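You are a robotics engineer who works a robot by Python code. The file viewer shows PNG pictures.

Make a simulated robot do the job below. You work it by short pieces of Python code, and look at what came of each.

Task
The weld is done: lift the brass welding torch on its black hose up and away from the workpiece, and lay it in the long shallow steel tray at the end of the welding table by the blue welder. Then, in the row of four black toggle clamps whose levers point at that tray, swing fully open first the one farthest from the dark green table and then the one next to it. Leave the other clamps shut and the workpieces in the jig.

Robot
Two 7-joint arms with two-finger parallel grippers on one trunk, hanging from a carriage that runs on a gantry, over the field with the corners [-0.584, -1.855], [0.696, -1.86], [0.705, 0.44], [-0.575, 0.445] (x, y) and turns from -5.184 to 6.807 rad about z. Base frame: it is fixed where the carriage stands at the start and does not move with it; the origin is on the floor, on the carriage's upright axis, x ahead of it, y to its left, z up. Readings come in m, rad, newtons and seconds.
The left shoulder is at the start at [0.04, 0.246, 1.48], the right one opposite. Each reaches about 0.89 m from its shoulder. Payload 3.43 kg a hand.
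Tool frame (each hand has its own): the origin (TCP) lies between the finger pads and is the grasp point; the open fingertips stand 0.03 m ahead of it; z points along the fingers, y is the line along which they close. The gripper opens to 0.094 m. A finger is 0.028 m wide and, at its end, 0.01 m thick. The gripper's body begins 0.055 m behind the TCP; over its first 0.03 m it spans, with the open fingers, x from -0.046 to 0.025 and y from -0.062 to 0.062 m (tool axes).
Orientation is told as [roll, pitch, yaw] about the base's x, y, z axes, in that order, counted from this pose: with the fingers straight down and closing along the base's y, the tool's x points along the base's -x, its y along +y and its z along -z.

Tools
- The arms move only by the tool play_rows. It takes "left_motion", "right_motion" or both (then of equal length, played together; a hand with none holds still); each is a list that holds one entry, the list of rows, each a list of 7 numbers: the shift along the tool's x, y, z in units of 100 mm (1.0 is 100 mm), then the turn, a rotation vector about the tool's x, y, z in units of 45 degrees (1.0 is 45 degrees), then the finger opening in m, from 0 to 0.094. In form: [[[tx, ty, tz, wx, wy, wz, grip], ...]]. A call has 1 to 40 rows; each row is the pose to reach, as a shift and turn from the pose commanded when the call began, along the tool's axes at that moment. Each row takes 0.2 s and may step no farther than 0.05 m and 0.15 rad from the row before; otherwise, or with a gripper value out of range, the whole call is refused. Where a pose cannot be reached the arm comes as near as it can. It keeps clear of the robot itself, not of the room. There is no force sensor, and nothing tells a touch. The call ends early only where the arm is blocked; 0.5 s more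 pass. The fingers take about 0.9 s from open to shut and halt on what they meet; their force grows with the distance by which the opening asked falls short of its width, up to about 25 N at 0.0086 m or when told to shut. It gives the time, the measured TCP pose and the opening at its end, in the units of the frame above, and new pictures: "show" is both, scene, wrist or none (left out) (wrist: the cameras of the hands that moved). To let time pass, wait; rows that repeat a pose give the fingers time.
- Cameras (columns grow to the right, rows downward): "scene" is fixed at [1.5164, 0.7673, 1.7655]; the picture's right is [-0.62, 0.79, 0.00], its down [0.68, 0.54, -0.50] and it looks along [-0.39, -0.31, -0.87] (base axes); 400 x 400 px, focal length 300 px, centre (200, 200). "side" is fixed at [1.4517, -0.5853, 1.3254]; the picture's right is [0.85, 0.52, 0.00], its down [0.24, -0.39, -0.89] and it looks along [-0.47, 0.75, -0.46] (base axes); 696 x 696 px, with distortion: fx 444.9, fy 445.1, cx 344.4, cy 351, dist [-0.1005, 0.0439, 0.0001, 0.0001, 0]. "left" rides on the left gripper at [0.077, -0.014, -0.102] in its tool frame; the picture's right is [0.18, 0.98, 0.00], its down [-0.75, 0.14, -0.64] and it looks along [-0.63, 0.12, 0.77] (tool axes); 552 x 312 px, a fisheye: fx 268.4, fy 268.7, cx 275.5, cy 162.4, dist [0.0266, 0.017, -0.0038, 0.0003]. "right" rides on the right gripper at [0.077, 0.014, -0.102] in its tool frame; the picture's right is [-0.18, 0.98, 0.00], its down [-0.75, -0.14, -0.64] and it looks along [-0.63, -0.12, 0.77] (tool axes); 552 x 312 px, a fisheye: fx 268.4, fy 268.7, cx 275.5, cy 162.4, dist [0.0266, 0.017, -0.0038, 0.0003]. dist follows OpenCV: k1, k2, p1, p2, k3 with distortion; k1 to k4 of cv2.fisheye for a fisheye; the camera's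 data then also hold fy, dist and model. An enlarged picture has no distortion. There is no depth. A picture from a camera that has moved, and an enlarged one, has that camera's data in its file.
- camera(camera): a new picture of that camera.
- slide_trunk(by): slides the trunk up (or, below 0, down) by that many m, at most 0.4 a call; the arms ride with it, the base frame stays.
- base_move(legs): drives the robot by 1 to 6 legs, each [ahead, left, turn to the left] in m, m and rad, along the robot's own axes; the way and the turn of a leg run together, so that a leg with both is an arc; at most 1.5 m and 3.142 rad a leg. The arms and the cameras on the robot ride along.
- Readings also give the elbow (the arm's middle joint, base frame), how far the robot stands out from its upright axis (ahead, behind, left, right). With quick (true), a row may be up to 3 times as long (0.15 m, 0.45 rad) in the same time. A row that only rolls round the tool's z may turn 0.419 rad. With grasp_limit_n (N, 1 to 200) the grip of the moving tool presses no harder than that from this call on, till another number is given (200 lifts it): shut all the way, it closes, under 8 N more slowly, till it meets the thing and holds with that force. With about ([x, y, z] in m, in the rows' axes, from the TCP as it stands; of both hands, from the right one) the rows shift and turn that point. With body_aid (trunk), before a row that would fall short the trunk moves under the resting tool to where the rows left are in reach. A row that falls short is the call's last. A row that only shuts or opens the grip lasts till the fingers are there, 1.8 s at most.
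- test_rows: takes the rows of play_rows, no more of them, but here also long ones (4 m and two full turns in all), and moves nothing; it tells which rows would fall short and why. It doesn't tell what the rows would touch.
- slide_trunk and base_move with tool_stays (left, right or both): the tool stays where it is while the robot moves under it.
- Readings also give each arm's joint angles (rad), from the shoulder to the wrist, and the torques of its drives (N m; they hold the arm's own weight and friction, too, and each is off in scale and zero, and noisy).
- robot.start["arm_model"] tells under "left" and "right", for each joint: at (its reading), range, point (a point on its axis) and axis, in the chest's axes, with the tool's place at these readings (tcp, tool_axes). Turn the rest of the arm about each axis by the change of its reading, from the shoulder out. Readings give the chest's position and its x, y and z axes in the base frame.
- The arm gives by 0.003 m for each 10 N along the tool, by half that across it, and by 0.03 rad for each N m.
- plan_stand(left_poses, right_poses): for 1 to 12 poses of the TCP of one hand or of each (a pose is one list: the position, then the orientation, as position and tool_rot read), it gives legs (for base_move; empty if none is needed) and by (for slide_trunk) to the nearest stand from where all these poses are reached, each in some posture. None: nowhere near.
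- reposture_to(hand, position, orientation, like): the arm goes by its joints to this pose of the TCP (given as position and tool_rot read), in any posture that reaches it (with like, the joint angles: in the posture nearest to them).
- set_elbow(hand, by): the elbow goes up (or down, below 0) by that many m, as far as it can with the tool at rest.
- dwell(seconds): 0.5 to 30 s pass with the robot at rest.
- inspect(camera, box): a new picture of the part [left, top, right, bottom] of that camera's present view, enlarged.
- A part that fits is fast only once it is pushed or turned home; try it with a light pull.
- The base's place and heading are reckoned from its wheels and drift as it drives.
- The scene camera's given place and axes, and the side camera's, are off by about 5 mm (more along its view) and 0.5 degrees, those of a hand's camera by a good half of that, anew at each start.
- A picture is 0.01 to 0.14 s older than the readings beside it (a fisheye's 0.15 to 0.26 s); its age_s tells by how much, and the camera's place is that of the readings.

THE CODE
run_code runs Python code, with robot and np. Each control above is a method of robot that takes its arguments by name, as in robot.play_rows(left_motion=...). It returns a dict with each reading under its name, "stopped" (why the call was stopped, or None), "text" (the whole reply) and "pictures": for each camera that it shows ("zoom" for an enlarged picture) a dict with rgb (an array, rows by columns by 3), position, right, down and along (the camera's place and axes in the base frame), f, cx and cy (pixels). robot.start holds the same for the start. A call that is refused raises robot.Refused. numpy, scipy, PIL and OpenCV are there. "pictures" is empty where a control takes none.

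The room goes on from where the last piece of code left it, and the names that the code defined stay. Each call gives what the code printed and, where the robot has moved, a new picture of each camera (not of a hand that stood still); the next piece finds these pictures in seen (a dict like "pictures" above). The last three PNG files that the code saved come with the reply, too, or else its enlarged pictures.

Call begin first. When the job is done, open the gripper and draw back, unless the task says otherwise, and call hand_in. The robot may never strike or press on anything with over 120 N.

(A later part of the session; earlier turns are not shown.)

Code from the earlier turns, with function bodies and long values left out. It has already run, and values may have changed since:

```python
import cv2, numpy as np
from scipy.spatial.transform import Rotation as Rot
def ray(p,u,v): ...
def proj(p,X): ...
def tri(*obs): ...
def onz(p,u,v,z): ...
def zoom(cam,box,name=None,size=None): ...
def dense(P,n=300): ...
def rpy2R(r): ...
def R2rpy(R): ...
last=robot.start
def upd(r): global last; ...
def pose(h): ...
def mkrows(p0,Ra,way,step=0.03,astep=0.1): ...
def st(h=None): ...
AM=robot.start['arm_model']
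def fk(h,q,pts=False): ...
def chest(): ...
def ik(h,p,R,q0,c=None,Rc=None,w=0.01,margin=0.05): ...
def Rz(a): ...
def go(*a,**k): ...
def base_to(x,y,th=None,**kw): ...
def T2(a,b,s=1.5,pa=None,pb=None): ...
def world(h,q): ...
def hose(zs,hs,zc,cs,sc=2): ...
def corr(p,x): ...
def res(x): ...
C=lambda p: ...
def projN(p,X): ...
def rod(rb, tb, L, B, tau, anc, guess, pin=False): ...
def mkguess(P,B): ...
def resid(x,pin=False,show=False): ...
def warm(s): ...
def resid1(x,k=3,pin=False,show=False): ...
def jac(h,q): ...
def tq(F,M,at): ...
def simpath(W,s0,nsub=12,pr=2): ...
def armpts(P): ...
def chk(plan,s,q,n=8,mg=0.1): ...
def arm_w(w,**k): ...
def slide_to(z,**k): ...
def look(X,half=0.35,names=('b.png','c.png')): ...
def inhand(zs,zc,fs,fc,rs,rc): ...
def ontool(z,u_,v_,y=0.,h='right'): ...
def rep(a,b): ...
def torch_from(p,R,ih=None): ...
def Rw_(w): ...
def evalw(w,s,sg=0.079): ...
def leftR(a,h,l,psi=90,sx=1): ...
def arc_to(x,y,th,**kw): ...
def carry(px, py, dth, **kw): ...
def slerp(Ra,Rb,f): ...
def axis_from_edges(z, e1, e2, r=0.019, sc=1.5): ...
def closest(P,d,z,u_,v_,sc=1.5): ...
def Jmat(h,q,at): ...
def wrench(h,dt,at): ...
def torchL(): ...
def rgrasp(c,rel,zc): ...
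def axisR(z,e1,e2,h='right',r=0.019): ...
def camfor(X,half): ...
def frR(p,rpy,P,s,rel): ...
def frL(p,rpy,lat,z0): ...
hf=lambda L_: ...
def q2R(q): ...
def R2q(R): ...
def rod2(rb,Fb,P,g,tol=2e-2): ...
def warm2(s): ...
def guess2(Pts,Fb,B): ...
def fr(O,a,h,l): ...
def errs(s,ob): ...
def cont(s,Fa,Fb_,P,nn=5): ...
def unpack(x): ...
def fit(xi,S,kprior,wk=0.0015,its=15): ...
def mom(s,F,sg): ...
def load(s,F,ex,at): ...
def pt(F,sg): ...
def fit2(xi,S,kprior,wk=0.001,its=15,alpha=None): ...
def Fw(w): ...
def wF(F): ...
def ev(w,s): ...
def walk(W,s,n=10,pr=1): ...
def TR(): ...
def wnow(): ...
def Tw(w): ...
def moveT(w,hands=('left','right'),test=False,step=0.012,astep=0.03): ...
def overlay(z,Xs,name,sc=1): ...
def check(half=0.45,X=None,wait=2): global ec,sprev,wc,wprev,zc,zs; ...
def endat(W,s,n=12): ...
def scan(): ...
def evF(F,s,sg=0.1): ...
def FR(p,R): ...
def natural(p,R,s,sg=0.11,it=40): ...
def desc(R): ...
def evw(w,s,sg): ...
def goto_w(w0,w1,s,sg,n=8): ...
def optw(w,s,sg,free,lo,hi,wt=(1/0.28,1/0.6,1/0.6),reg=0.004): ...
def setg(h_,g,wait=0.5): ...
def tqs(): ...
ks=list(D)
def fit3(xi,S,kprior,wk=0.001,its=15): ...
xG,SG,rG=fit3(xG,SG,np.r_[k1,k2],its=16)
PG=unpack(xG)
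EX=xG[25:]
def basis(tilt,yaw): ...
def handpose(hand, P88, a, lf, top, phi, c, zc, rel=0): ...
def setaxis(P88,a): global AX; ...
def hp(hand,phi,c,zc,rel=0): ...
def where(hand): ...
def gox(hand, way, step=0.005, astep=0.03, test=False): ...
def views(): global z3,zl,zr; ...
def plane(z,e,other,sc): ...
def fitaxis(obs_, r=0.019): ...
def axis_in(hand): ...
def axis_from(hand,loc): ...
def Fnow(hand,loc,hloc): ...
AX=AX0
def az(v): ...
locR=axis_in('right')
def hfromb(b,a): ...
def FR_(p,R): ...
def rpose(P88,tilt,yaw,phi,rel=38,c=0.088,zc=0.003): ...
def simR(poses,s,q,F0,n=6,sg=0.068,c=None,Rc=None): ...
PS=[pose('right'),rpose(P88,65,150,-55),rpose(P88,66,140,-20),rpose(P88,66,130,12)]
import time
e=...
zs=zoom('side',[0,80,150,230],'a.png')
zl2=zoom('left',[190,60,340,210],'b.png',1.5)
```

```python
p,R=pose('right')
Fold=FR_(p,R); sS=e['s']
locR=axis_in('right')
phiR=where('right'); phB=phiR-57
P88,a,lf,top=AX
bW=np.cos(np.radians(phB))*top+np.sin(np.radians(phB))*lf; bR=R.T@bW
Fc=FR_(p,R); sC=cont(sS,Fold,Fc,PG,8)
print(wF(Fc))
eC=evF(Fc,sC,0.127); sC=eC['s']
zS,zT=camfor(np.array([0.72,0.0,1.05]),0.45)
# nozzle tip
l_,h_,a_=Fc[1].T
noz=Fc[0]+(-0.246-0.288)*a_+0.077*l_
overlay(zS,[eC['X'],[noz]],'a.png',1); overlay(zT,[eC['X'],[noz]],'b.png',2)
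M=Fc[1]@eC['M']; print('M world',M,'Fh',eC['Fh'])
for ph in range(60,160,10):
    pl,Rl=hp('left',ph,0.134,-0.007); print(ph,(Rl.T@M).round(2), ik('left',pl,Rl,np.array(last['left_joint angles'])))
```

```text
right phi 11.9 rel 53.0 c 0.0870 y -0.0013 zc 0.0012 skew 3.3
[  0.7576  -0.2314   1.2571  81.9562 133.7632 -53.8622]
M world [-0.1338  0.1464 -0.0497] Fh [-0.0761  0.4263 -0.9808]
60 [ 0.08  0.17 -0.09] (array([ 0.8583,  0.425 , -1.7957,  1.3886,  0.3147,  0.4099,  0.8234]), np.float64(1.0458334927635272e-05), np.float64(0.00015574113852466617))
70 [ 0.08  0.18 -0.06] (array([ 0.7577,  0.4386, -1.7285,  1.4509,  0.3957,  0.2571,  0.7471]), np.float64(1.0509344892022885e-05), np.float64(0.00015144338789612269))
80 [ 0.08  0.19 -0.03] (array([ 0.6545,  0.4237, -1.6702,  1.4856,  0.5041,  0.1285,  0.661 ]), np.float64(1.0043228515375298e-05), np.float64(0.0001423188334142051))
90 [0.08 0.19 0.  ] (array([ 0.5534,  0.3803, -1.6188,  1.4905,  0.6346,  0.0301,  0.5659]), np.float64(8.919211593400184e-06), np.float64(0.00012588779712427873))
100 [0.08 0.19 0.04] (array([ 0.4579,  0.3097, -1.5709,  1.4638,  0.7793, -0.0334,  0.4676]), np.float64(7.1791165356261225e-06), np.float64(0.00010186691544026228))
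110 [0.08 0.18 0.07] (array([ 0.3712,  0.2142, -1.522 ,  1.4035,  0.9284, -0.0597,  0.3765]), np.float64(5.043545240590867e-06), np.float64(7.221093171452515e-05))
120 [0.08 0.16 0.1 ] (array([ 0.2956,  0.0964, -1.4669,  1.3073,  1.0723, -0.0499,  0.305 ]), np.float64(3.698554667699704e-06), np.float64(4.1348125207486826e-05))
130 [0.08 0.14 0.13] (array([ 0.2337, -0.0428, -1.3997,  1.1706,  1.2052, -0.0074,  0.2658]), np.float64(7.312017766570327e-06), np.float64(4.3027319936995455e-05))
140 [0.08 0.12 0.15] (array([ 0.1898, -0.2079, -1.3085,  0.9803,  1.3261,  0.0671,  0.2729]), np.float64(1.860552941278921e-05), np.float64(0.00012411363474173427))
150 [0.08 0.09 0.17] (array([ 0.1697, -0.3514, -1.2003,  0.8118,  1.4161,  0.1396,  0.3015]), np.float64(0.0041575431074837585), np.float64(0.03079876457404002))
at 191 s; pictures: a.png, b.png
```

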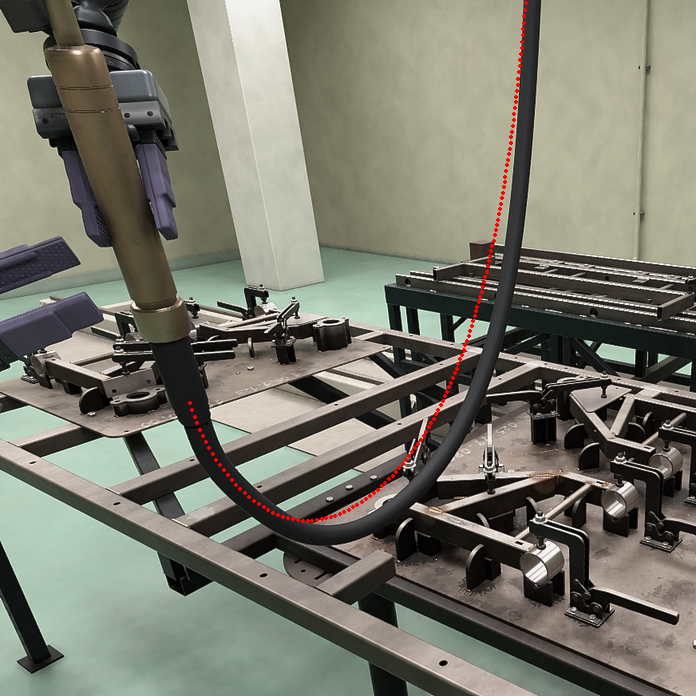

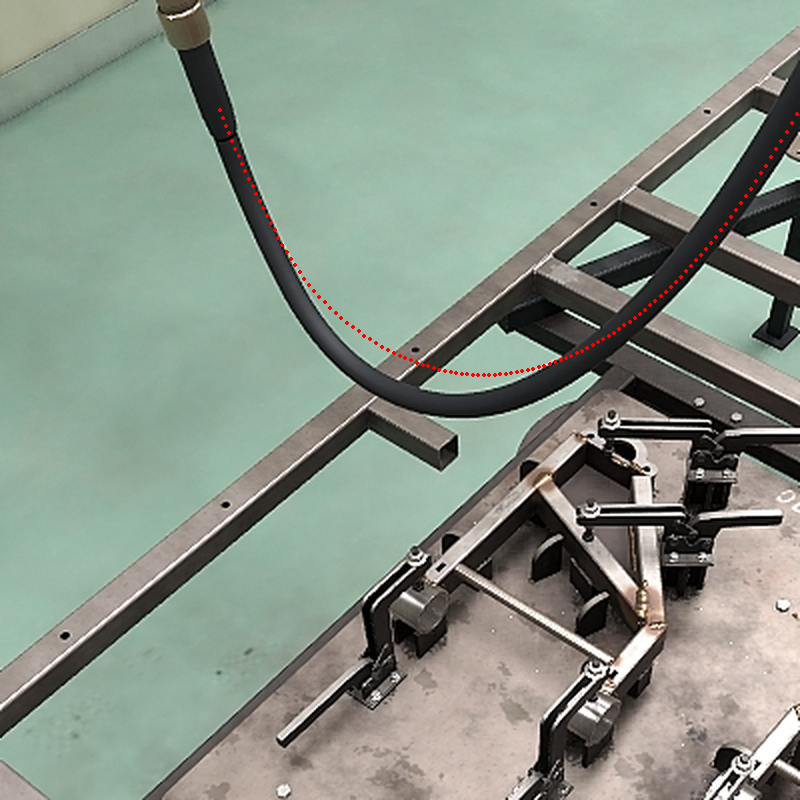

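```python
ob14=[(zS,np.array([(205,450),(230,490),(270,522),(320,534),(370,523),(420,487),(460,432),(490,360),(508,280),(520,190),(527,100),(532,10)],float)),
      (zT,np.array([(235,160),(262,232),(295,305),(330,355),(380,390),(440,405),(500,398),(560,372),(620,325),(680,255),(740,170),(790,85)],float)/2)]
UU=np.linspace(0.08,0.7,8)
OLD={}
for k in ks:
    y0=SG[k].sol(0.0);Fk=(y0[:3],q2R(y0[3:7,None])[:,:,0]);OLD[k]=(Fk,SG[k].sol(UU)[:3].copy(),load(SG[k],Fk,EX,pt(Fk,0.1))[1])
    print(k,wF(Fk).round(2))
NEW={14:(Fc,ob14)}
xg=np.r_[PG['L'],np.log(PG['B']),np.log(PG['C']),PG['anc'],PG['phi'],PG['k1'],PG['k2']]
def refit(x0,S,its=6,wo=0.5):
    S=dict(S);x=x0.copy();lam=1e-3
    def R_(x,S,keep=None):
        P=unpack(x);r=[]
        for k,(F,X,M) in OLD.items():
            s=rod2(*F,P,warm2(S[k]))
            if not s.success: return None
            if keep is not None: keep[k]=s
            r+=list((s.sol(UU)[:3]-X).ravel()*wo*(0.4 if k in(0,2) else 1))+list((load(s,F,EX,pt(F,0.1))[1]-M)*0.03)
        for k,(F,ob) in NEW.items():
            s=rod2(*F,P,warm2(S[k]))
            if not s.success: return None
            if keep is not None: keep[k]=s
            r+=list(errs(s,ob))
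        return np.r_[r,(x-xg)/sc*0.002]
    sc=np.r_[0.02,0.3,0.3,0.02,0.02,0.02,0.5,np.ones(18)*1.5]
    r=R_(x,S,S)
    for it in range(its):
        J=[]
        for i in range(len(x)):
            rr=R_(x+np.eye(len(x))[i]*sc[i]*0.03,S);J.append((rr-r)/0.03 if rr is not None else 0*r)
        J=np.array(J).T
        for t in range(8):
            dx=-np.linalg.solve(J.T@J+lam*np.eye(len(x)),J.T@r);K_={};r2=R_(x+dx*sc,S,K_)
            if r2 is not None and r2@r2<r@r: x=x+dx*sc;r=r2;S=K_;lam/=4;break
            lam*=4
        else: break
    return x,S,r
t0=time.time()
SH=dict(SG);SH[14]=sC
print('before',errs(sC,ob14).round(3))
xh,SH,rh=refit(xg,SH)
PH=unpack(xh);print(PH,time.time()-t0)
print('after',errs(SH[14],ob14).round(3))
print([round(float(np.abs(SH[k].sol(UU)[:3]-OLD[k][1]).max()),3) for k in ks])
M=load(SH[14],Fc,EX,pt(Fc,0.127))[1]
for ph in range(60,130,10):
    pl,Rl=hp('left',ph,0.134,-0.007); print(ph,(Rl.T@M).round(2))
print('right',pose('right')[1].T@load(SH[14],Fc,EX,pt(Fc,0.07))[1])
```

```text
0 [  0.47   0.45   0.74   0.   137.28   0.  ]
2 [  0.47   0.45   0.88  16.71 137.4    0.  ]
3 [  0.47   0.45   1.01  44.71 136.94  -0.  ]
4 [  0.34   0.47   1.06  55.76 122.12   0.1 ]
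5 [  0.2    0.5    1.11  60.27 100.29   0.46]
7 [ 0.16  0.46  1.15 64.2  84.17 17.99]
8 [  0.17   0.46   1.15  62.75 113.96  23.29]
9 [  0.17   0.45   1.25  52.15 110.44  12.81]
10 [  0.22   0.03   1.24  51.83 118.32  12.48]
11 [  0.55  -0.25   1.24  51.94 124.47  12.5 ]
12 [  0.76  -0.23   1.25  51.66 125.4   13.15]
13 [  0.76  -0.23   1.24  61.01 131.95  18.58]
before [-0.009 -0.016 -0.019 -0.028 -0.043 -0.055 -0.058 -0.055 -0.045 -0.032
 -0.021 -0.014 -0.006 -0.014 -0.028 -0.043 -0.047 -0.041 -0.028 -0.013
  0.004  0.019  0.023  0.024]
{'L': np.float64(1.6853985705136427), 'B': np.float64(0.046462052487062436), 'C': np.float64(0.908638522065354), 'anc': array([0.697 , 0.4853, 1.9612]), 'phi': np.float64(2.1409249379369615), 'k1': array([ 1.6251,  3.977 , -3.1073, -4.6823, -3.7358, -2.3716, -0.7675,
       -0.7158,  0.3998]), 'k2': array([-2.6169, -7.1492, -7.7005, -4.4328,  0.2021,  1.3554,  1.2249,
        0.3504, -0.2916])} 25.08726739883423
after [-0.004 -0.006 -0.006 -0.004 -0.003 -0.002  0.001  0.001  0.    -0.001
 -0.001 -0.004 -0.004 -0.005 -0.006 -0.01  -0.007 -0.002  0.    -0.001
 -0.001  0.001  0.001  0.002]
[0.012, 0.012, 0.008, 0.011, 0.009, 0.014, 0.007, 0.009, 0.009, 0.007, 0.005, 0.007]
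60 [ 0.22  0.21 -0.14]
70 [ 0.22  0.23 -0.11]
80 [ 0.22  0.24 -0.07]
90 [ 0.22  0.25 -0.02]
100 [0.22 0.25 0.02]
110 [0.22 0.24 0.07]
120 [0.22 0.23 0.11]
right [-0.3377  0.1243  0.0164]
at 191 s; pictures: none, as the robot has not moved
```

```python
PGold=PG; PG=PH; sC=SH[14]
def Fturn(F,rv,at,dp=np.zeros(3)):
    Rr=Rot.from_rotvec(rv).as_matrix();return (at+dp+Rr@(F[0]-at),Rr@F[1])
at0=pt(Fc,0.081)
def natural2(F0,s,dz,dp=np.zeros(3),sg=0.127):
    at=pt(F0,0.081);F1=Fturn(F0,np.array([0,0,np.radians(dz)]),at,dp);s=cont(s,F0,F1,PG,6);at=at+dp
    st_={'s':s}
    def f(x):
        F=Fturn(F1,np.array([x[0],x[1],0]),at);e=evF(F,st_['s'],sg)
        if e is None: return np.ones(2)
        st_['s']=e['s'];st_['e']=e;return e['M'][:2]
    x=np.zeros(2)
    for it in range(6):
        r=f(x);J=np.array([(f(x+0.03*np.eye(2)[i])-r)/0.03 for i in range(2)]).T;dx=-np.linalg.solve(J,r);dx*=min(1,0.15/np.linalg.norm(dx));x=x+dx
    f(x);return x,st_['e'],J
for dz in (20,0,-20,-40,-60):
    x,e,J=natural2(Fc,sC,dz)
    l_,h_,a_=e['F'][1].T;b_=Rot.from_rotvec(a_*np.radians(99)).as_matrix()@h_
    print(dz,'turn',np.degrees(x).round(1),'w',wF(e['F']).round(2),'M',e['M'].round(2),'button az %.0f'%np.degrees(np.arctan2(b_[1],b_[0])),'low',e['low'].round(2),'cl %.2f'%e['cl'],'stiff',np.linalg.svd(J)[1].round(2))
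```

```text
20 turn [-4.8 51.3] w [   0.75   -0.23    1.26   31.48 -179.62  -25.15] M [-0.12  0.09  0.43] button az 99 low [0.5  0.03 0.95] cl 0.20 stiff [0.56 0.15]
0 turn [-0.7 51.6] w [  0.75  -0.23   1.26  32.75 173.81 -10.9 ] M [-0.11  0.1   0.36] button az 85 low [0.54 0.04 0.93] cl 0.17 stiff [0.53 0.15]
-20 turn [ 3.4 51.4] w [  0.75  -0.23   1.26  34.41 167.61   3.49] M [-0.11  0.1   0.27] button az 70 low [0.57 0.04 0.91] cl 0.15 stiff [0.5  0.15]
-40 turn [ 6.7 51.1] w [  0.75  -0.23   1.26  36.48 162.73  18.94] M [-0.13  0.11  0.18] button az 55 low [0.61 0.03 0.89] cl 0.16 stiff [0.48 0.14]
-60 turn [ 7.8 50.9] w [  0.75  -0.23   1.26  39.08 160.95  37.16] M [-0.17  0.13  0.06] button az 38 low [0.62 0.   0.88] cl 0.17 stiff [0.46 0.11]
at 191 s; pictures: none, as the robot has not moved
```

```python
def bdir(F):
    l_,h_,a_=F[1].T;return Rot.from_rotvec(a_*np.radians(99)).as_matrix()@h_
def hF(hand,F,dphi,c,zc,rel):
    # hand pose relative to the torch frame; dphi counted from the button
    a_=F[1][:,2];b_=bdir(F);lf_=np.cross(b_,a_)
    return handpose(hand,pt(F,0.081),a_,lf_,b_,dphi,c,zc,rel)
def util(F,s,dphi):
    Ff,M=load(s,F,EX,pt(F,0.127));pl,Rl=hF('left',F,dphi,0.134,-0.007,0);f=Rl.T@Ff;m=Rl.T@M
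    return np.sqrt((f[0]/50)**2+(f[2]/50)**2+(m[0]/0.95)**2+(m[1]/0.6)**2),m
print('check',hF('left',Fc,135,0.134,-0.007,0)[0],hp('left',90,0.134,-0.007)[0],util(Fc,sC,135))
# earlier handover
F13_=OLD[13][0];s13=SH[13]
Fe=Fw((0.77,-0.221,1.254,63,162,49));se=cont(s13,F13_,Fe,PG,6)
pl,Rl=np.array([0.7173,-0.2583,1.1933]),rpy2R([2.136,-1.022,-0.99])
for F,s in((F13_,s13),(Fe,se)):
    Ff,M=load(s,F,EX,pt(F,0.127));print('earlier',(Rl.T@Ff).round(1),(Rl.T@M).round(2))
for dp in [(0,0,0),(0,0.1,0),(0,-0.1,0),(-0.15,0,0),(0,0,0.1)]:
  for dz in(0,-20):
    F1=Fturn(Fc,np.array([0,0,np.radians(dz)]),at0,np.array(dp));s1=cont(sC,Fc,F1,PG,4)
    for rx,ry in[(0,0),(0,15),(-15,15),(15,15),(0,30),(-15,30),(-30,15)]:
        F=Fturn(F1,np.radians([rx,ry,0]),at0+dp);s=cont(s1,F1,F,PG,3)
        print(dp,dz,rx,ry,wF(F)[3:].round(0),' '.join('%.2f(%.2f)'%(util(F,s,d)[0],util(F,s,d)[1][1]) for d in(125,140,155,170)),util(F,s,140)[1].round(2))
```

```text
check [ 0.7589 -0.2226  1.2185] [ 0.7575 -0.2212  1.2046] (np.float64(0.561082723472033), array([ 0.2224,  0.2519, -0.0225]))
earlier [12.3 -6.1 -3.9] [0.03 0.02 0.28]
earlier [12.1 -6.  -3.7] [ 0.03 -0.08  0.31]
(0, 0, 0) 0 0 0 [ 82. 134. -54.] 0.55(0.24) 0.56(0.25) 0.55(0.24) 0.52(0.22) [ 0.22  0.25 -0.  ]
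(0, 0, 0) 0 0 15 [ 69. 164. -23.] 0.55(0.23) 0.55(0.23) 0.54(0.22) 0.51(0.20) [0.26 0.23 0.  ]
(0, 0, 0) 0 -15 15 [  68. -156.   17.] 0.46(0.18) 0.42(0.15) 0.38(0.11) 0.35(0.06) [0.18 0.15 0.14]
(0, 0, 0) 0 15 15 [ 61. 135. -53.] 0.64(0.28) 0.71(0.33) 0.74(0.35) 0.75(0.36) [ 0.35  0.33 -0.15]
(0, 0, 0) 0 0 30 [ 54. 170. -16.] 0.53(0.20) 0.54(0.21) 0.52(0.20) 0.50(0.18) [ 0.31  0.21 -0.  ]
(0, 0, 0) 0 -15 30 [  53. -166.    8.] 0.46(0.17) 0.43(0.14) 0.38(0.10) 0.35(0.06) [0.21 0.14 0.13]
(0, 0, 0) 0 -30 15 [  58. -131.   44.] 0.39(0.16) 0.34(0.09) 0.30(0.02) 0.31(-0.05) [0.1  0.09 0.26]
(0, 0, 0) -20 0 0 [ 82. 114. -54.] 0.51(0.24) 0.53(0.25) 0.52(0.24) 0.48(0.21) [ 0.15  0.25 -0.  ]
(0, 0, 0) -20 0 15 [ 70. 158.  -9.] 0.50(0.22) 0.50(0.22) 0.49(0.21) 0.46(0.19) [0.18 0.22 0.01]
(0, 0, 0) -20 -15 15 [  70. -158.   36.] 0.46(0.21) 0.42(0.17) 0.37(0.13) 0.32(0.07) [0.09 0.17 0.16]
(0, 0, 0) -20 15 15 [ 61. 129. -38.] 0.55(0.23) 0.60(0.27) 0.64(0.30) 0.65(0.31) [ 0.28  0.27 -0.14]
(0, 0, 0) -20 0 30 [ 56. 167.   1.] 0.49(0.20) 0.48(0.20) 0.46(0.19) 0.43(0.16) [0.21 0.2  0.02]
(0, 0, 0) -20 -15 30 [  56. -168.   27.] 0.46(0.20) 0.42(0.17) 0.36(0.12) 0.31(0.07) [0.11 0.17 0.16]
(0, 0, 0) -20 -30 15 [  61. -129.   65.] 0.43(0.20) 0.35(0.14) 0.29(0.06) 0.28(-0.02) [0.01 0.14 0.28]
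(0, 0.1, 0) 0 0 0 [ 82. 134. -54.] 0.60(0.28) 0.63(0.31) 0.64(0.31) 0.62(0.30) [ 0.23  0.31 -0.06]
(0, 0.1, 0) 0 0 15 [ 69. 164. -23.] 0.59(0.26) 0.62(0.28) 0.63(0.29) 0.61(0.27) [ 0.28  0.28 -0.06]
(0, 0.1, 0) 0 -15 15 [  68. -156.   17.] 0.51(0.22) 0.50(0.21) 0.47(0.19) 0.43(0.15) [0.2  0.21 0.06]
(0, 0.1, 0) 0 15 15 [ 61. 135. -53.] 0.68(0.30) 0.76(0.36) 0.82(0.40) 0.83(0.41) [ 0.36  0.36 -0.2 ]
(0, 0.1, 0) 0 0 30 [ 54. 170. -16.] 0.58(0.23) 0.60(0.25) 0.60(0.26) 0.58(0.24) [ 0.32  0.25 -0.06]
(0, 0.1, 0) 0 -15 30 [  53. -166.    8.] 0.51(0.20) 0.49(0.19) 0.46(0.17) 0.42(0.14) [0.24 0.19 0.06]
(0, 0.1, 0) 0 -30 15 [  58. -131.   44.] 0.45(0.19) 0.41(0.16) 0.36(0.11) 0.32(0.05) [0.13 0.16 0.17]
(0, 0.1, 0) -20 0 0 [ 82. 114. -54.] 0.54(0.25) 0.58(0.28) 0.59(0.29) 0.58(0.28) [ 0.17  0.28 -0.07]
(0, 0.1, 0) -20 0 15 [ 70. 158.  -9.] 0.53(0.23) 0.56(0.26) 0.56(0.26) 0.54(0.25) [ 0.2   0.26 -0.06]
(0, 0.1, 0) -20 -15 15 [  70. -158.   36.] 0.49(0.22) 0.48(0.21) 0.44(0.19) 0.40(0.15) [0.12 0.21 0.07]
(0, 0.1, 0) -20 15 15 [ 61. 129. -38.] 0.57(0.24) 0.64(0.30) 0.70(0.34) 0.72(0.36) [ 0.29  0.3  -0.2 ]
(0, 0.1, 0) -20 0 30 [ 56. 167.   1.] 0.51(0.21) 0.53(0.22) 0.52(0.23) 0.50(0.22) [ 0.23  0.22 -0.05]
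(0, 0.1, 0) -20 -15 30 [  56. -168.   27.] 0.48(0.21) 0.46(0.20) 0.43(0.17) 0.38(0.14) [0.15 0.2  0.07]
(0, 0.1, 0) -20 -30 15 [  61. -129.   65.] 0.45(0.22) 0.41(0.18) 0.36(0.13) 0.31(0.07) [0.05 0.18 0.17]
(0, -0.1, 0) 0 0 0 [ 82. 134. -54.] 0.48(0.19) 0.47(0.18) 0.44(0.15) 0.41(0.11) [0.21 0.18 0.08]
(0, -0.1, 0) 0 0 15 [ 69. 164. -23.] 0.48(0.18) 0.47(0.17) 0.44(0.14) 0.41(0.10) [0.24 0.17 0.08]
(0, -0.1, 0) 0 -15 15 [  68. -156.   17.] 0.39(0.13) 0.34(0.06) 0.32(-0.00) 0.33(-0.07) [0.15 0.06 0.25]
(0, -0.1, 0) 0 15 15 [ 61. 135. -53.] 0.59(0.24) 0.63(0.27) 0.65(0.29) 0.65(0.28) [ 0.34  0.27 -0.09]
(0, -0.1, 0) 0 0 30 [ 54. 170. -16.] 0.48(0.16) 0.46(0.15) 0.43(0.12) 0.41(0.09) [0.28 0.15 0.07]
(0, -0.1, 0) 0 -15 30 [  53. -166.    8.] 0.40(0.13) 0.35(0.07) 0.32(0.01) 0.32(-0.05) [0.18 0.07 0.23]
(0, -0.1, 0) 0 -30 15 [  58. -131.   44.] 0.32(0.10) 0.28(-0.01) 0.34(-0.11) 0.44(-0.21) [ 0.07 -0.01  0.4 ]
(0, -0.1, 0) -20 0 0 [ 82. 114. -54.] 0.47(0.21) 0.45(0.19) 0.41(0.16) 0.37(0.12) [0.13 0.19 0.1 ]
(0, -0.1, 0) -20 0 15 [ 70. 158.  -9.] 0.47(0.20) 0.44(0.18) 0.40(0.14) 0.36(0.10) [0.15 0.18 0.11]
(0, -0.1, 0) -20 -15 15 [  70. -158.   36.] 0.42(0.19) 0.34(0.11) 0.29(0.04) 0.29(-0.05) [0.06 0.11 0.29]
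(0, -0.1, 0) -20 15 15 [ 61. 129. -38.] 0.52(0.21) 0.55(0.24) 0.56(0.25) 0.55(0.25) [ 0.25  0.24 -0.08]
(0, -0.1, 0) -20 0 30 [ 56. 167.   1.] 0.46(0.18) 0.42(0.16) 0.38(0.13) 0.34(0.08) [0.18 0.16 0.11]
(0, -0.1, 0) -20 -15 30 [  56. -168.   27.] 0.44(0.20) 0.36(0.13) 0.29(0.05) 0.28(-0.03) [0.07 0.13 0.28]
(0, -0.1, 0) -20 -30 15 [  61. -129.   65.] 0.39(0.18) 0.28(0.07) 0.28(-0.05) 0.38(-0.16) [-0.03  0.07  0.44]
(-0.15, 0, 0) 0 0 0 [ 82. 134. -54.] 0.57(0.25) 0.58(0.25) 0.56(0.24) 0.53(0.21) [0.25 0.25 0.01]
(-0.15, 0, 0) 0 0 15 [ 69. 164. -23.] 0.55(0.22) 0.54(0.22) 0.53(0.20) 0.49(0.17) [0.29 0.22 0.03]
(-0.15, 0, 0) 0 -15 15 [  68. -156.   17.] 0.44(0.16) 0.41(0.12) 0.37(0.07) 0.35(0.02) [0.2  0.12 0.17]
(-0.15, 0, 0) 0 15 15 [ 61. 135. -53.] 0.67(0.28) 0.72(0.32) 0.74(0.34) 0.73(0.33) [ 0.38  0.32 -0.11]
(-0.15, 0, 0) 0 0 30 [ 54. 170. -16.] 0.53(0.19) 0.51(0.18) 0.49(0.16) 0.46(0.13) [0.31 0.18 0.05]
(-0.15, 0, 0) 0 -15 30 [  53. -166.    8.] 0.44(0.15) 0.40(0.11) 0.36(0.06) 0.34(0.00) [0.22 0.11 0.18]
(-0.15, 0, 0) 0 -30 15 [  58. -131.   44.] 0.36(0.12) 0.32(0.05) 0.31(-0.03) 0.34(-0.10) [0.12 0.05 0.28]
(-0.15, 0, 0) -20 0 0 [ 82. 114. -54.] 0.53(0.24) 0.53(0.24) 0.52(0.23) 0.49(0.21) [0.19 0.24 0.01]
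(-0.15, 0, 0) -20 0 15 [ 70. 158.  -9.] 0.50(0.21) 0.50(0.21) 0.47(0.19) 0.44(0.16) [0.21 0.21 0.04]
(-0.15, 0, 0) -20 -15 15 [  70. -158.   36.] 0.44(0.18) 0.39(0.14) 0.34(0.09) 0.31(0.03) [0.12 0.14 0.18]
(-0.15, 0, 0) -20 15 15 [ 61. 129. -38.] 0.57(0.24) 0.61(0.27) 0.64(0.29) 0.64(0.29) [ 0.31  0.27 -0.11]
(-0.15, 0, 0) -20 0 30 [ 56. 167.   1.] 0.48(0.19) 0.46(0.18) 0.43(0.15) 0.39(0.12) [0.22 0.18 0.07]
(-0.15, 0, 0) -20 -15 30 [  56. -168.   27.] 0.44(0.18) 0.38(0.13) 0.33(0.08) 0.29(0.02) [0.13 0.13 0.2 ]
(-0.15, 0, 0) -20 -30 15 [  61. -129.   65.] 0.38(0.16) 0.31(0.09) 0.28(0.01) 0.30(-0.07) [0.04 0.09 0.29]
(0, 0, 0.1) 0 0 0 [ 82. 134. -54.] 0.61(0.28) 0.66(0.31) 0.67(0.33) 0.66(0.32) [ 0.25  0.31 -0.09]
(0, 0, 0.1) 0 0 15 [ 69. 164. -23.] 0.60(0.25) 0.64(0.28) 0.65(0.30) 0.64(0.29) [ 0.3   0.28 -0.09]
(0, 0, 0.1) 0 -15 15 [  68. -156.   17.] 0.51(0.21) 0.51(0.20) 0.48(0.18) 0.45(0.15) [0.23 0.2  0.05]
(0, 0, 0.1) 0 15 15 [ 61. 135. -53.] 0.69(0.30) 0.78(0.37) 0.85(0.42) 0.88(0.43) [ 0.39  0.37 -0.23]
(0, 0, 0.1) 0 0 30 [ 54. 170. -16.] 0.59(0.22) 0.61(0.25) 0.62(0.26) 0.61(0.25) [ 0.35  0.25 -0.08]
(0, 0, 0.1) 0 -15 30 [  53. -166.    8.] 0.51(0.18) 0.49(0.18) 0.47(0.16) 0.43(0.13) [0.27 0.18 0.05]
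(0, 0, 0.1) 0 -30 15 [  58. -131.   44.] 0.44(0.18) 0.40(0.14) 0.36(0.09) 0.33(0.04) [0.15 0.14 0.16]
(0, 0, 0.1) -20 0 0 [ 82. 114. -54.] 0.55(0.25) 0.59(0.29) 0.62(0.30) 0.61(0.30) [ 0.19  0.29 -0.1 ]
(0, 0, 0.1) -20 0 15 [ 70. 158.  -9.] 0.53(0.22) 0.56(0.25) 0.58(0.27) 0.57(0.26) [ 0.23  0.25 -0.08]
(0, 0, 0.1) -20 -15 15 [  70. -158.   36.] 0.49(0.22) 0.48(0.21) 0.45(0.19) 0.41(0.15) [0.14 0.21 0.06]
(0, 0, 0.1) -20 15 15 [ 61. 129. -38.] 0.58(0.23) 0.66(0.30) 0.72(0.35) 0.75(0.37) [ 0.32  0.3  -0.23]
(0, 0, 0.1) -20 0 30 [ 56. 167.   1.] 0.51(0.19) 0.53(0.22) 0.54(0.23) 0.52(0.22) [ 0.26  0.22 -0.07]
(0, 0, 0.1) -20 -15 30 [  56. -168.   27.] 0.47(0.19) 0.46(0.18) 0.43(0.16) 0.39(0.13) [0.17 0.18 0.06]
(0, 0, 0.1) -20 -30 15 [  61. -129.   65.] 0.44(0.21) 0.40(0.17) 0.35(0.12) 0.31(0.06) [0.07 0.17 0.17]
at 191 s; pictures: none, as the robot has not moved
```

```python
def FR_(p,R):
    a_=R@locR[1];b_=R@bR;b_=b_-a_*(b_@a_);b_/=np.linalg.norm(b_);h_=hfromb(b_,a_)
    return (p+R@locR[0]+0.207*a_,np.stack([np.cross(h_,a_),h_,a_],1))
Fc=FR_(*pose('right'));NEW={14:(Fc,ob14)}
xh,SH,rh=refit(xh,SH,4);PG=unpack(xh);sC=SH[14];print(errs(sC,ob14).round(3));print(util(Fc,sC,135))
def neck(F):
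    l_,h_,a_=F[1].T;return np.array([pt(F,s_)+o*l_ for s_,o in[(-0.05,0),(-0.09,0),(-0.13,0.003),(-0.16,0.012),(-0.19,0.03),(-0.22,0.055),(-0.246,0.077)]])
print(neck(Fc).round(3))
Pj,Aj=jac('right',last['right_joint angles']);print(np.array(Pj).round(3))
zl3=zoom('left',[170,150,400,312],'a.png',1.5)
zs3=zoom('side',[0,0,130,130]);overlay(zs3,[neck(Fc)],'b.png',1)
```

```text
[-0.004 -0.003 -0.002  0.002  0.001 -0.001 -0.    -0.    -0.    -0.001
 -0.001 -0.003 -0.004 -0.006 -0.007 -0.011 -0.007 -0.001  0.002  0.
 -0.001  0.001  0.001  0.002]
(np.float64(0.5496913357263968), array([0.204 , 0.2496, 0.0045]))
[[ 0.77  -0.244  1.38 ]
 [ 0.773 -0.248  1.419]
 [ 0.778 -0.255  1.459]
 [ 0.782 -0.267  1.487]
 [ 0.787 -0.288  1.515]
 [ 0.793 -0.315  1.542]
 [ 0.798 -0.34   1.565]]
[[ 0.855 -0.631  1.623]
 [ 0.928 -0.627  1.623]
 [ 0.907 -0.53   1.643]
 [ 0.837 -0.302  1.668]
 [ 0.64  -0.211  1.483]
 [ 0.676 -0.185  1.419]
 [ 0.699 -0.198  1.371]]
at 191 s; pictures: a.png, b.png
```

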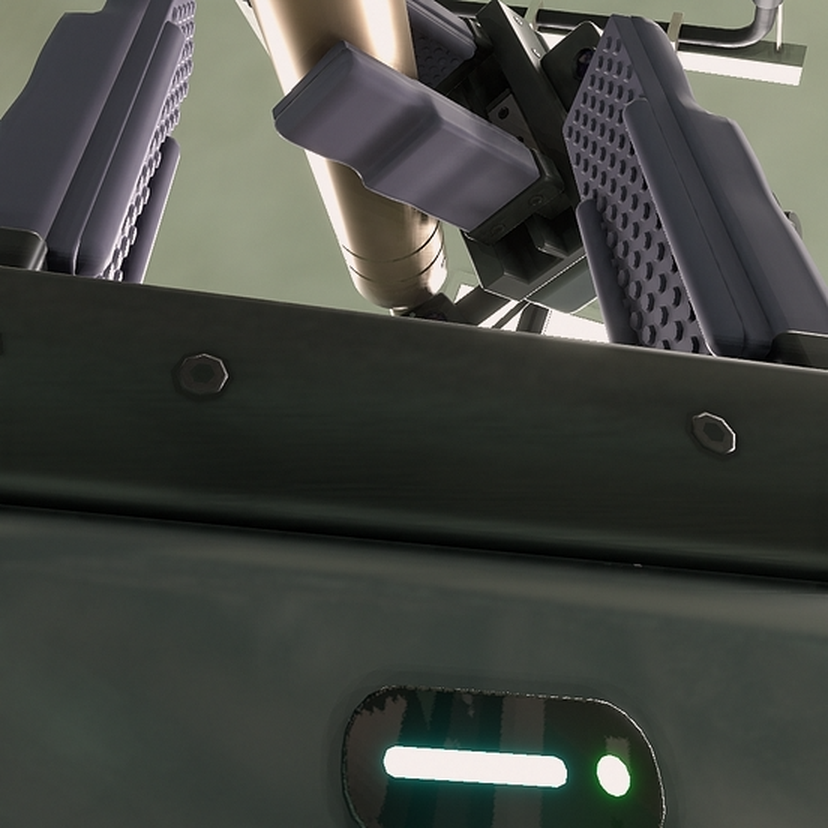

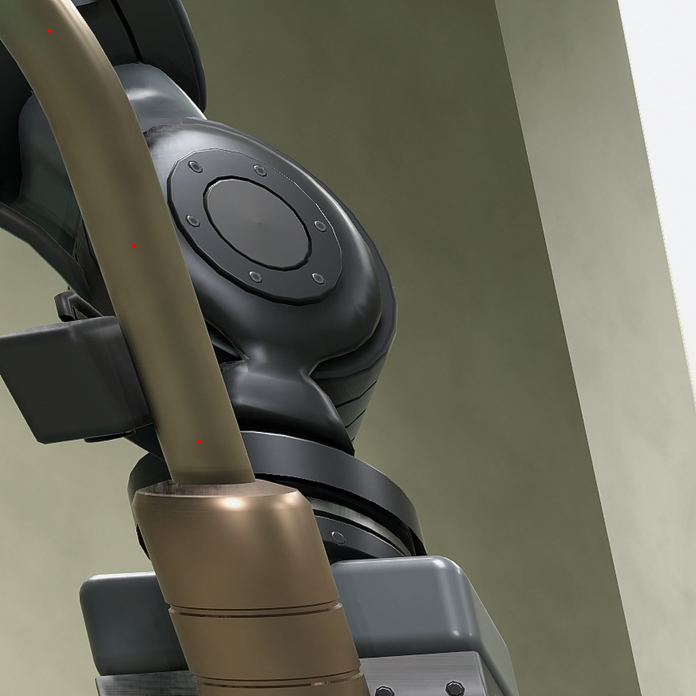

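```python
def armP(h,q,c,Rc):
    T,Rt,P=fk(h,q,True);return c+P@Rc.T
def clr(h,q,F,c,Rc):
    P=armP(h,q,c,Rc);N=neck(F);N=np.vstack([np.linspace(N[i],N[i+1],4) for i in range(len(N)-1)]);m=9
    for i,j,r_ in((1,3,0.06),(3,4,0.05),(4,5,0.048),(5,6,0.045)):
        Sg=np.linspace(P[i],P[j],15);m=min(m,np.linalg.norm(N[:,None]-Sg[None],axis=2).min()-r_-0.011)
    return m
c0,Rc0=chest();qR0=np.array(last['right_joint angles']);qL0=np.array(last['left_joint angles']);pR0,RR0=pose('right')
print('now',clr('right',qR0,Fc,c0,Rc0), np.array(AM['right']['range']).round(2).tolist())
at0=pt(Fc,0.081)
def cand(dz,rx,ry,dp,dph=140,dc=(0,0,0),verbose=False):
    dp=np.array(dp);c=c0+dp+np.array(dc);Rt=Rot.from_rotvec(np.radians([rx,ry,0]))*Rot.from_rotvec(np.radians([0,0,dz]));rv=Rt.as_rotvec()
    q=qR0;cl=[];er=0
    for f in np.linspace(0,1,7)[1:]:
        F=Fturn(Fc,rv*f,at0,dp);Rr=Rot.from_rotvec(rv*f).as_matrix();q,e1,e2=ik('right',at0+dp+Rr@(pR0-at0),Rr@RR0,q,c,Rc0);er=max(er,e1+e2*0.1);cl.append(clr('right',q,F,c,Rc0))
    s=cont(sC,Fc,F,PG,5);u,m=util(F,s,dph);e=evF(F,s,0.07)
    mR=(Rr@RR0).T@(F[1]@e['M'])
    ql,e1,e2=ik('left',*hF('left',F,dph,0.134,-0.007,0),qL0,c,Rc0);el=e1+e2*0.1
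    co=[];eo=0
    for d,zc,rel in[(57,0.03,53),(57,0.07,45),(30,0.07,38),(0,0.07,38),(-25,0.07,38),(-50,0.07,38),(-73,0.07,38),(-73,0.003,38)]:
        q,e1,e2=ik('right',*hF('right',F,d,0.088,zc,rel),q,c,Rc0);eo=max(eo,e1+e2*0.1);co.append(clr('right',q,F,c,Rc0))
        if verbose: print(d,q.round(2),round(co[-1],3))
    print(dz,rx,ry,dp,'u %.2f'%u,m.round(2),'mR',mR.round(2),'cl %.3f %.3f orbit %.3f'%(min(cl),cl[-1],min(co)),'err %.3f %.3f %.3f'%(er,el,eo),'hose cl %.2f'%e['cl'],'qR',q.round(1),'qL',ql.round(1))
    return F,s,rv
for dz in(0,-15,-30):
    for rx,ry in[(0,0),(-10,0),(-20,0),(-12,12),(-20,10)]:
        cand(dz,rx,ry,(0,-0.12,0))
```

```text
now 0.018632471705765926 [[-1.15, 2.97], [-0.4, 2.57], [-2.57, 2.57], [0.03, 2.51], [-1.47, 1.47], [-2.01, 2.01], [-3.0, 3.0]]
0 0 0 [ 0.   -0.12  0.  ] u 0.43 [0.19 0.15 0.13] mR [-0.22 -0.02  0.07] cl 0.018 0.018 orbit 0.020 err 0.000 0.000 0.055 hose cl 0.22 qR [ 0.5  0.5 -0.5  1.4 -1.4  0.2  3. ] qL [ 0.5  0.3 -1.6  1.5  0.7 -0.   0.5]
0 -10 0 [ 0.   -0.12  0.  ] u 0.33 [0.14 0.05 0.25] mR [-0.02 -0.24  0.17] cl -0.024 -0.024 orbit -0.023 err 0.000 0.000 0.064 hose cl 0.26 qR [ 0.9  0.5 -1.   1.  -1.4  0.6  3. ] qL [ 0.5  0.4 -1.6  1.6  0.6 -0.2  0.6]
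0 -20 0 [ 0.   -0.12  0.  ] u 0.29 [ 0.08 -0.04  0.36] mR [ 0.17 -0.45  0.27] cl -0.025 -0.005 orbit -0.034 err 0.015 0.000 0.090 hose cl 0.31 qR [ 1.2  0.3 -1.9  0.6 -1.4  1.3  3. ] qL [ 0.5  0.4 -1.5  1.7  0.4 -0.3  0.7]
0 -12 12 [ 0.   -0.12  0.  ] u 0.32 [0.14 0.05 0.28] mR [ 0.09 -0.16  0.25] cl 0.005 0.007 orbit -0.012 err 0.000 0.000 0.052 hose cl 0.28 qR [ 0.8  0.5 -1.   1.  -1.4  0.7  3. ] qL [ 0.6  0.4 -1.5  1.7  0.5 -0.4  0.5]
0 -20 10 [ 0.   -0.12  0.  ] u 0.29 [ 0.09 -0.01  0.37] mR [ 0.22 -0.36  0.3 ] cl -0.009 0.018 orbit -0.009 err 0.000 0.000 0.077 hose cl 0.32 qR [ 1.1  0.4 -1.5  0.8 -1.4  1.1  3. ] qL [ 0.5  0.5 -1.5  1.8  0.3 -0.5  0.6]
-15 0 0 [ 0.   -0.12  0.  ] u 0.42 [0.13 0.17 0.14] mR [-0.21 -0.05  0.01] cl 0.016 0.016 orbit 0.031 err 0.000 0.000 0.077 hose cl 0.20 qR [ 0.1  0.2  0.   1.6 -1.4 -0.3  3. ] qL [ 0.6  0.4 -1.7  1.5  0.5  0.2  0.7]
-15 -10 0 [ 0.   -0.12  0.  ] u 0.32 [0.07 0.09 0.27] mR [-0.04 -0.31  0.08] cl -0.039 -0.039 orbit -0.031 err 0.000 0.000 0.099 hose cl 0.25 qR [ 0.2  0.3 -0.1  1.5 -1.4 -0.1  3. ] qL [ 0.6  0.4 -1.6  1.5  0.4  0.1  0.8]
-15 -20 0 [ 0.   -0.12  0.  ] u 0.27 [0.02 0.01 0.39] mR [ 0.12 -0.55  0.15] cl -0.052 -0.032 orbit -0.044 err 0.020 0.000 0.114 hose cl 0.30 qR [ 1.1 -0.  -2.4  0.1 -1.4  2.   3. ] qL [ 0.7  0.5 -1.6  1.6  0.3 -0.   0.9]
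-15 -12 12 [ 0.   -0.12  0.  ] u 0.32 [0.06 0.09 0.31] mR [ 0.09 -0.27  0.16] cl -0.023 -0.023 orbit -0.020 err 0.000 0.000 0.077 hose cl 0.28 qR [ 0.4  0.4 -0.3  1.2 -1.4  0.3  3. ] qL [ 0.7  0.5 -1.6  1.7  0.2 -0.1  0.7]
-15 -20 10 [ 0.   -0.12  0.  ] u 0.28 [0.01 0.04 0.41] mR [ 0.18 -0.49  0.19] cl -0.032 -0.018 orbit -0.052 err 0.005 0.000 0.091 hose cl 0.31 qR [ 0.9  0.4 -1.2  0.7 -1.4  1.   3. ] qL [ 0.7  0.5 -1.6  1.7  0.2 -0.2  0.9]
-30 0 0 [ 0.   -0.12  0.  ] u 0.44 [0.06 0.2  0.17] mR [-0.2  -0.09 -0.07] cl 0.016 0.022 orbit 0.036 err 0.000 0.000 0.074 hose cl 0.20 qR [-0.1 -0.2  0.3  1.9 -1.4 -0.7  3. ] qL [ 0.8  0.4 -1.8  1.4  0.4  0.4  0.8]
-30 -10 0 [ 0.   -0.12  0.  ] u 0.36 [-0.    0.14  0.3 ] mR [-0.07 -0.37 -0.03] cl -0.032 -0.032 orbit -0.022 err 0.000 0.000 0.100 hose cl 0.24 qR [-0.  -0.4  0.4  1.9 -1.4 -0.9  3. ] qL [ 0.8  0.4 -1.7  1.4  0.3  0.4  0.9]
-30 -20 0 [ 0.   -0.12  0.  ] u 0.29 [-0.05  0.07  0.42] mR [ 0.05 -0.64  0.01] cl -0.054 -0.047 orbit -0.054 err 0.021 0.000 0.153 hose cl 0.29 qR [ 1.1  0.  -2.1  0.1 -1.4  1.7  3. ] qL [ 0.8  0.5 -1.7  1.5  0.2  0.3  1. ]
-30 -12 12 [ 0.   -0.12  0.  ] u 0.36 [-0.01  0.14  0.34] mR [ 0.06 -0.38  0.06] cl -0.025 -0.025 orbit -0.022 err 0.000 0.000 0.102 hose cl 0.27 qR [-0.  -0.2  0.4  1.7 -1.4 -0.5  3. ] qL [ 0.9  0.5 -1.7  1.6  0.1  0.2  0.9]
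-30 -20 10 [ 0.   -0.12  0.  ] u 0.32 [-0.06  0.1   0.44] mR [ 0.13 -0.61  0.06] cl -0.053 -0.039 orbit -0.055 err 0.008 0.000 0.127 hose cl 0.31 qR [-0.  -0.4  0.5  1.8 -1.4 -0.8  3. ] qL [ 0.9  0.5 -1.7  1.6  0.1  0.2  1. ]
at 191 s; pictures: none, as the robot has not moved
```

```python
print(robot.start['right_joint angles'],robot.start['right_tool_rot'],robot.start['right_position'])
rng=np.random.default_rng(0);rgR=np.array(AM['right']['range'])
def allik(h,p,R,c,Rc,n=25):
    rg=np.array(AM[h]['range']);out=[]
    for i in range(n):
        q,e1,e2=ik(h,p,R,rg[:,0]+rng.random(7)*(rg[:,1]-rg[:,0]),c,Rc,w=0.002,margin=0.08)
        if e1<0.001 and e2<0.005 and all(np.abs(q-o).max()>0.35 for o in out): out.append(q)
    return out
for rel in(38,45):
    p,R=hF('right',Fc,-73,0.088,0.003,rel)
    for q in allik('right',p,R,c0,Rc0): print(rel,q.round(2),'%.3f'%clr('right',q,Fc,c0,Rc0),armP('right',q,c0,Rc0)[3].round(2))
# final pose at the tray
Ft=Fw((1.37,0.48,0.745,0,90,-172));p,R=hF('right',Ft,-73,0.088,0.003,38);print(p,R2rpy(R))
for hd in(60,75,90):
    Rc=Rz(np.radians(hd));c=np.array([0.69,0.1,1.25])
    for q in allik('right',p,R,c,Rc,15): print('tray',hd,q.round(2),armP('right',q,c,Rc)[3].round(2))
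```

```text
[0.161, -0.07, -0.4, 1.384, 0.106, -1.559, 0.297] [-0.001, -0.001, 0.001] [0.4569, -0.0759, 0.9262]
38 [ 0.56  0.65 -0.65  1.58 -1.32  0.16 -2.92] 0.062 [ 1.11 -0.45  1.4 ]
38 [ 0.82  0.82 -1.12  1.65 -0.97  0.36 -2.77] 0.062 [ 1.15 -0.42  1.46]
38 [ 1.15  0.88 -1.63  1.7  -0.62  0.48 -2.59] 0.062 [ 1.16 -0.4   1.52]
38 [ 1.67  0.69 -2.49  1.73  0.1   0.55 -2.21] 0.062 [ 1.11 -0.34  1.63]
45 [ 1.29  0.87 -1.78  1.76 -0.59  0.38 -2.51] 0.047 [ 1.15 -0.38  1.55]
45 [ 1.73  0.68 -2.49  1.79 -0.01  0.44 -2.21] 0.047 [ 1.11 -0.34  1.64]
45 [ 0.56  0.62 -0.62  1.64 -1.38  0.01 -2.86] 0.047 [ 1.1  -0.44  1.39]
[1.37   0.4712 0.7474] [-0.     -0.6632  1.5708]
tray 60 [ 0.71  0.5  -0.25  0.58 -0.87 -0.31  0.21] [1.17 0.12 1.04]
tray 60 [ 0.75 -0.04  1.05  0.84 -0.01 -1.15 -1.44] [1.06 0.22 1.01]
tray 60 [ 1.32  0.64 -2.49  0.83  0.16  0.33  1.87] [1.22 0.15 1.16]
tray 60 [ 0.65  0.39  0.16  0.59 -0.86 -0.59 -0.09] [1.15 0.13 1.02]
tray 60 [ 0.86  0.68 -1.05  0.7  -0.68  0.11  0.79] [1.2  0.11 1.08]
tray 60 [ 0.63  0.16  0.7   0.73 -0.62 -0.98 -0.65] [1.09 0.16 1.  ]
tray 75 [ 0.37  0.32  0.89  0.96 -0.97 -0.93 -0.27] [1.1  0.17 0.97]
tray 75 [ 1.29  1.09 -2.34  1.13  0.12  0.21  1.7 ] [1.26 0.16 1.18]
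tray 75 [ 0.75  1.16 -1.4   1.12 -0.28  0.19  1.28] [1.26 0.11 1.14]
tray 75 [ 0.23  0.82 -0.08  1.   -0.84 -0.17  0.56] [1.2  0.09 1.03]
tray 75 [ 1.12  0.2   1.9   0.95  0.99 -0.88 -2.92] [1.1  0.33 1.1 ]
tray 75 [ 1.35  0.43  2.46  0.96  0.96 -0.4   2.86] [1.17 0.31 1.16]
tray 75 [ 0.26  0.57  0.43  0.94 -1.   -0.54  0.16] [1.15 0.12 0.99]
tray 75 [ 0.44  1.09 -0.83  1.09 -0.51  0.11  1.03] [1.24 0.09 1.1 ]
tray 90 [-0.22  0.69  0.67  1.13 -0.99 -0.29  0.4 ] [1.17 0.11 1.  ]
tray 90 [ 0.78  0.24  1.7   1.19  0.77 -1.36 -2.46] [1.05 0.36 1.02]
tray 90 [ 1.28  0.7   2.46  1.09  1.1  -0.52  2.73] [1.17 0.37 1.16]
tray 90 [ 0.28  1.47 -1.3   1.28  0.11  0.19  1.57] [1.27 0.17 1.19]
tray 90 [ 0.67  0.16  1.67  1.27  0.19 -1.43 -1.86] [1.02 0.34 0.99]
tray 90 [ 0.94  1.46 -2.07  1.27  0.22  0.18  1.67] [1.27 0.18 1.2 ]
tray 90 [ 0.33  0.29  1.51  1.1  -1.07 -1.18 -0.47] [1.06 0.25 0.95]
tray 90 [ 0.93  0.37  1.87  1.09  1.09 -1.16 -2.92] [1.09 0.38 1.06]
at 191 s; pictures: none, as the robot has not moved
```

```python
def pathF(F,s,Ws,sg=0.093,n=8,pr=True,PP=None):
    global PG
    old=PG
    if PP is not None: PG=PP
    for w in Ws:
        F2=Fw(w);s=cont(s,F,F2,PG,n);F=F2;e=evF(F,s,sg);s=e['s']
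        ro=np.radians(w[5]);Mt=e['M']
        if pr: print(w,'up %.2f lat %.2f roll %.2f'%(Mt[0]*np.cos(ro)-Mt[1]*np.sin(ro),Mt[0]*np.sin(ro)+Mt[1]*np.cos(ro),Mt[2]),'Fh',e['Fh'].round(1),'low',e['low'].round(2),'cl %.2f'%e['cl'],'mid',e['X'][70].round(2),e['X'][110].round(2))
    PG=old
    return F,s,e
Ws=[(0.95,-0.3,1.25,80,110,-55),(0.95,-0.3,1.25,70,110,-100),(0.97,-0.25,1.25,60,110,-140),(1.05,-0.15,1.22,52,110,-172),(1.3,0.05,1.18,48,110,-172),(1.39,0.3,1.12,42,105,-172),(1.39,0.44,1.0,25,95,-172),(1.37,0.48,0.86,5,90,-172),(1.37,0.48,0.74,0,90,-172)]
Fe,se,ee=pathF(Fc,sC,Ws)
for ro in(-140,-155,-190,-205,-220):
    pathF(Fe,se,[(1.37,0.48,0.74,0,90,ro)])
print('A0')
pathF(Fc,sC,[(1.05,-0.15,1.22,52,110,-42),(1.3,0.05,1.18,48,110,-42),(1.39,0.3,1.12,42,105,-42),(1.39,0.44,1.0,25,95,-42),(1.39,0.48,0.74,0,90,-42),(1.39,0.48,0.74,0,90,0),(1.39,0.48,0.74,0,90,30)]);
```

```text
(0.95, -0.3, 1.25, 80, 110, -55) up -0.01 lat 0.24 roll 0.06 Fh [-0.2  0.3 -1.3] low [ 0.99 -0.09  0.85] cl 0.16 mid [0.96 0.15 0.99] [0.84 0.33 1.25]
(0.95, -0.3, 1.25, 70, 110, -100) up 0.47 lat 0.14 roll 0.28 Fh [ 0.2  0.  -1.8] low [ 0.9  -0.01  0.85] cl 0.11 mid [0.84 0.21 0.95] [0.75 0.39 1.22]
(0.97, -0.25, 1.25, 60, 110, -140) up 0.82 lat -0.12 roll 0.35 Fh [ 0.4 -0.  -2.1] low [0.81 0.06 0.86] cl 0.14 mid [0.7  0.25 0.94] [0.64 0.42 1.22]
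(1.05, -0.15, 1.22, 52, 110, -172) up 0.87 lat -0.39 roll 0.29 Fh [ 0.4  0.1 -2.2] low [0.82 0.12 0.84] cl 0.10 mid [0.65 0.24 0.94] [0.59 0.39 1.23]
(1.3, 0.05, 1.18, 48, 110, -172) up 0.79 lat -0.41 roll 0.24 Fh [ 0.4  0.2 -2.1] low [1.05 0.34 0.83] cl 0.06 mid [0.84 0.38 0.92] [0.69 0.42 1.21]
(1.39, 0.3, 1.12, 42, 105, -172) up 0.71 lat -0.35 roll 0.17 Fh [ 0.3  0.3 -2. ] low [1.17 0.61 0.84] cl 0.11 mid [0.93 0.56 0.95] [0.76 0.47 1.22]
fail at 0.625
(1.39, 0.44, 1.0, 25, 95, -172) up 0.53 lat -0.08 roll 0.15 Fh [ 0.3  0.3 -1.6] low [1.33 0.74 0.88] cl 0.22 mid [1.   0.6  1.02] [0.79 0.46 1.22]
(1.37, 0.48, 0.86, 5, 90, -172) up 0.45 lat 0.06 roll 0.20 Fh [ 0.1  0.1 -1.3] low [1.36 0.73 0.84] cl 0.23 mid [1.01 0.62 1.01] [0.8  0.49 1.22]
(1.37, 0.48, 0.74, 0, 90, -172) up 0.35 lat 0.14 roll 0.27 Fh [-0.1 -0.1 -0.9] low [1.37 0.68 0.74] cl 0.19 mid [1.03 0.63 0.99] [0.83 0.52 1.22]
(1.37, 0.48, 0.74, 0, 90, -140) up 0.36 lat 0.16 roll 0.14 Fh [-0.2 -0.1 -1.2] low [1.37 0.68 0.74] cl 0.22 mid [1.08 0.63 1.02] [0.85 0.52 1.23]
(1.37, 0.48, 0.74, 0, 90, -155) up 0.36 lat 0.15 roll 0.20 Fh [-0.1 -0.1 -1.1] low [1.37 0.68 0.74] cl 0.21 mid [1.05 0.63 1.  ] [0.84 0.52 1.23]
(1.37, 0.48, 0.74, 0, 90, -190) up 0.34 lat 0.13 roll 0.35 Fh [-0.2 -0.1 -0.7] low [1.37 0.71 0.74] cl 0.15 mid [1.01 0.64 0.97] [0.83 0.52 1.22]
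(1.37, 0.48, 0.74, 0, 90, -205) up 0.31 lat 0.13 roll 0.42 Fh [-0.3 -0.1 -0.4] low [1.35 0.75 0.74] cl 0.13 mid [1.01 0.65 0.96] [0.84 0.53 1.23]
(1.37, 0.48, 0.74, 0, 90, -220) up 0.26 lat 0.15 roll 0.50 Fh [-0.5 -0.2 -0. ] low [1.34 0.78 0.73] cl 0.10 mid [1.01 0.65 0.96] [0.85 0.54 1.23]
A0
(1.05, -0.15, 1.22, 52, 110, -42) up 0.53 lat 0.31 roll 0.17 Fh [-0.1 -0.2 -1.9] low [1.07 0.18 0.86] cl 0.11 mid [1.06 0.41 0.97] [0.89 0.52 1.24]
(1.3, 0.05, 1.18, 48, 110, -42) up 0.55 lat 0.32 roll 0.05 Fh [-0.2 -0.3 -1.8] low [1.29 0.38 0.87] cl 0.22 mid [1.19 0.58 1.03] [0.96 0.58 1.27]
(1.39, 0.3, 1.12, 42, 105, -42) up 0.53 lat 0.33 roll -0.07 Fh [-0.4 -0.3 -1.7] low [1.38 0.62 0.87] cl 0.29 mid [1.25 0.75 1.11] [1.   0.64 1.31]
(1.39, 0.44, 1.0, 25, 95, -42) up 0.40 lat 0.33 roll -0.17 Fh [-0.7 -0.4 -1.5] low [1.4  0.75 0.87] cl 0.30 mid [1.31 0.75 1.18] [1.04 0.62 1.33]
(1.39, 0.48, 0.74, 0, 90, -42) up -0.15 lat 0.59 roll -0.40 Fh [-1.8 -0.7  0. ] low [1.39 0.68 0.74] cl 0.26 mid [1.29 0.69 1.1 ] [1.04 0.6  1.31]
(1.39, 0.48, 0.74, 0, 90, 0) up -0.71 lat 0.95 roll -0.73 Fh [-3.1 -1.2  1.5] low [1.39 0.68 0.74] cl 0.26 mid [1.3  0.71 1.11] [1.07 0.62 1.33]
(1.39, 0.48, 0.74, 0, 90, 30) up -1.15 lat 1.24 roll -0.84 Fh [-3.6 -1.7  2.3] low [1.39 0.68 0.74] cl 0.25 mid [1.29 0.75 1.11] [1.07 0.65 1.34]
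at 191 s; pictures: none, as the robot has not moved
```

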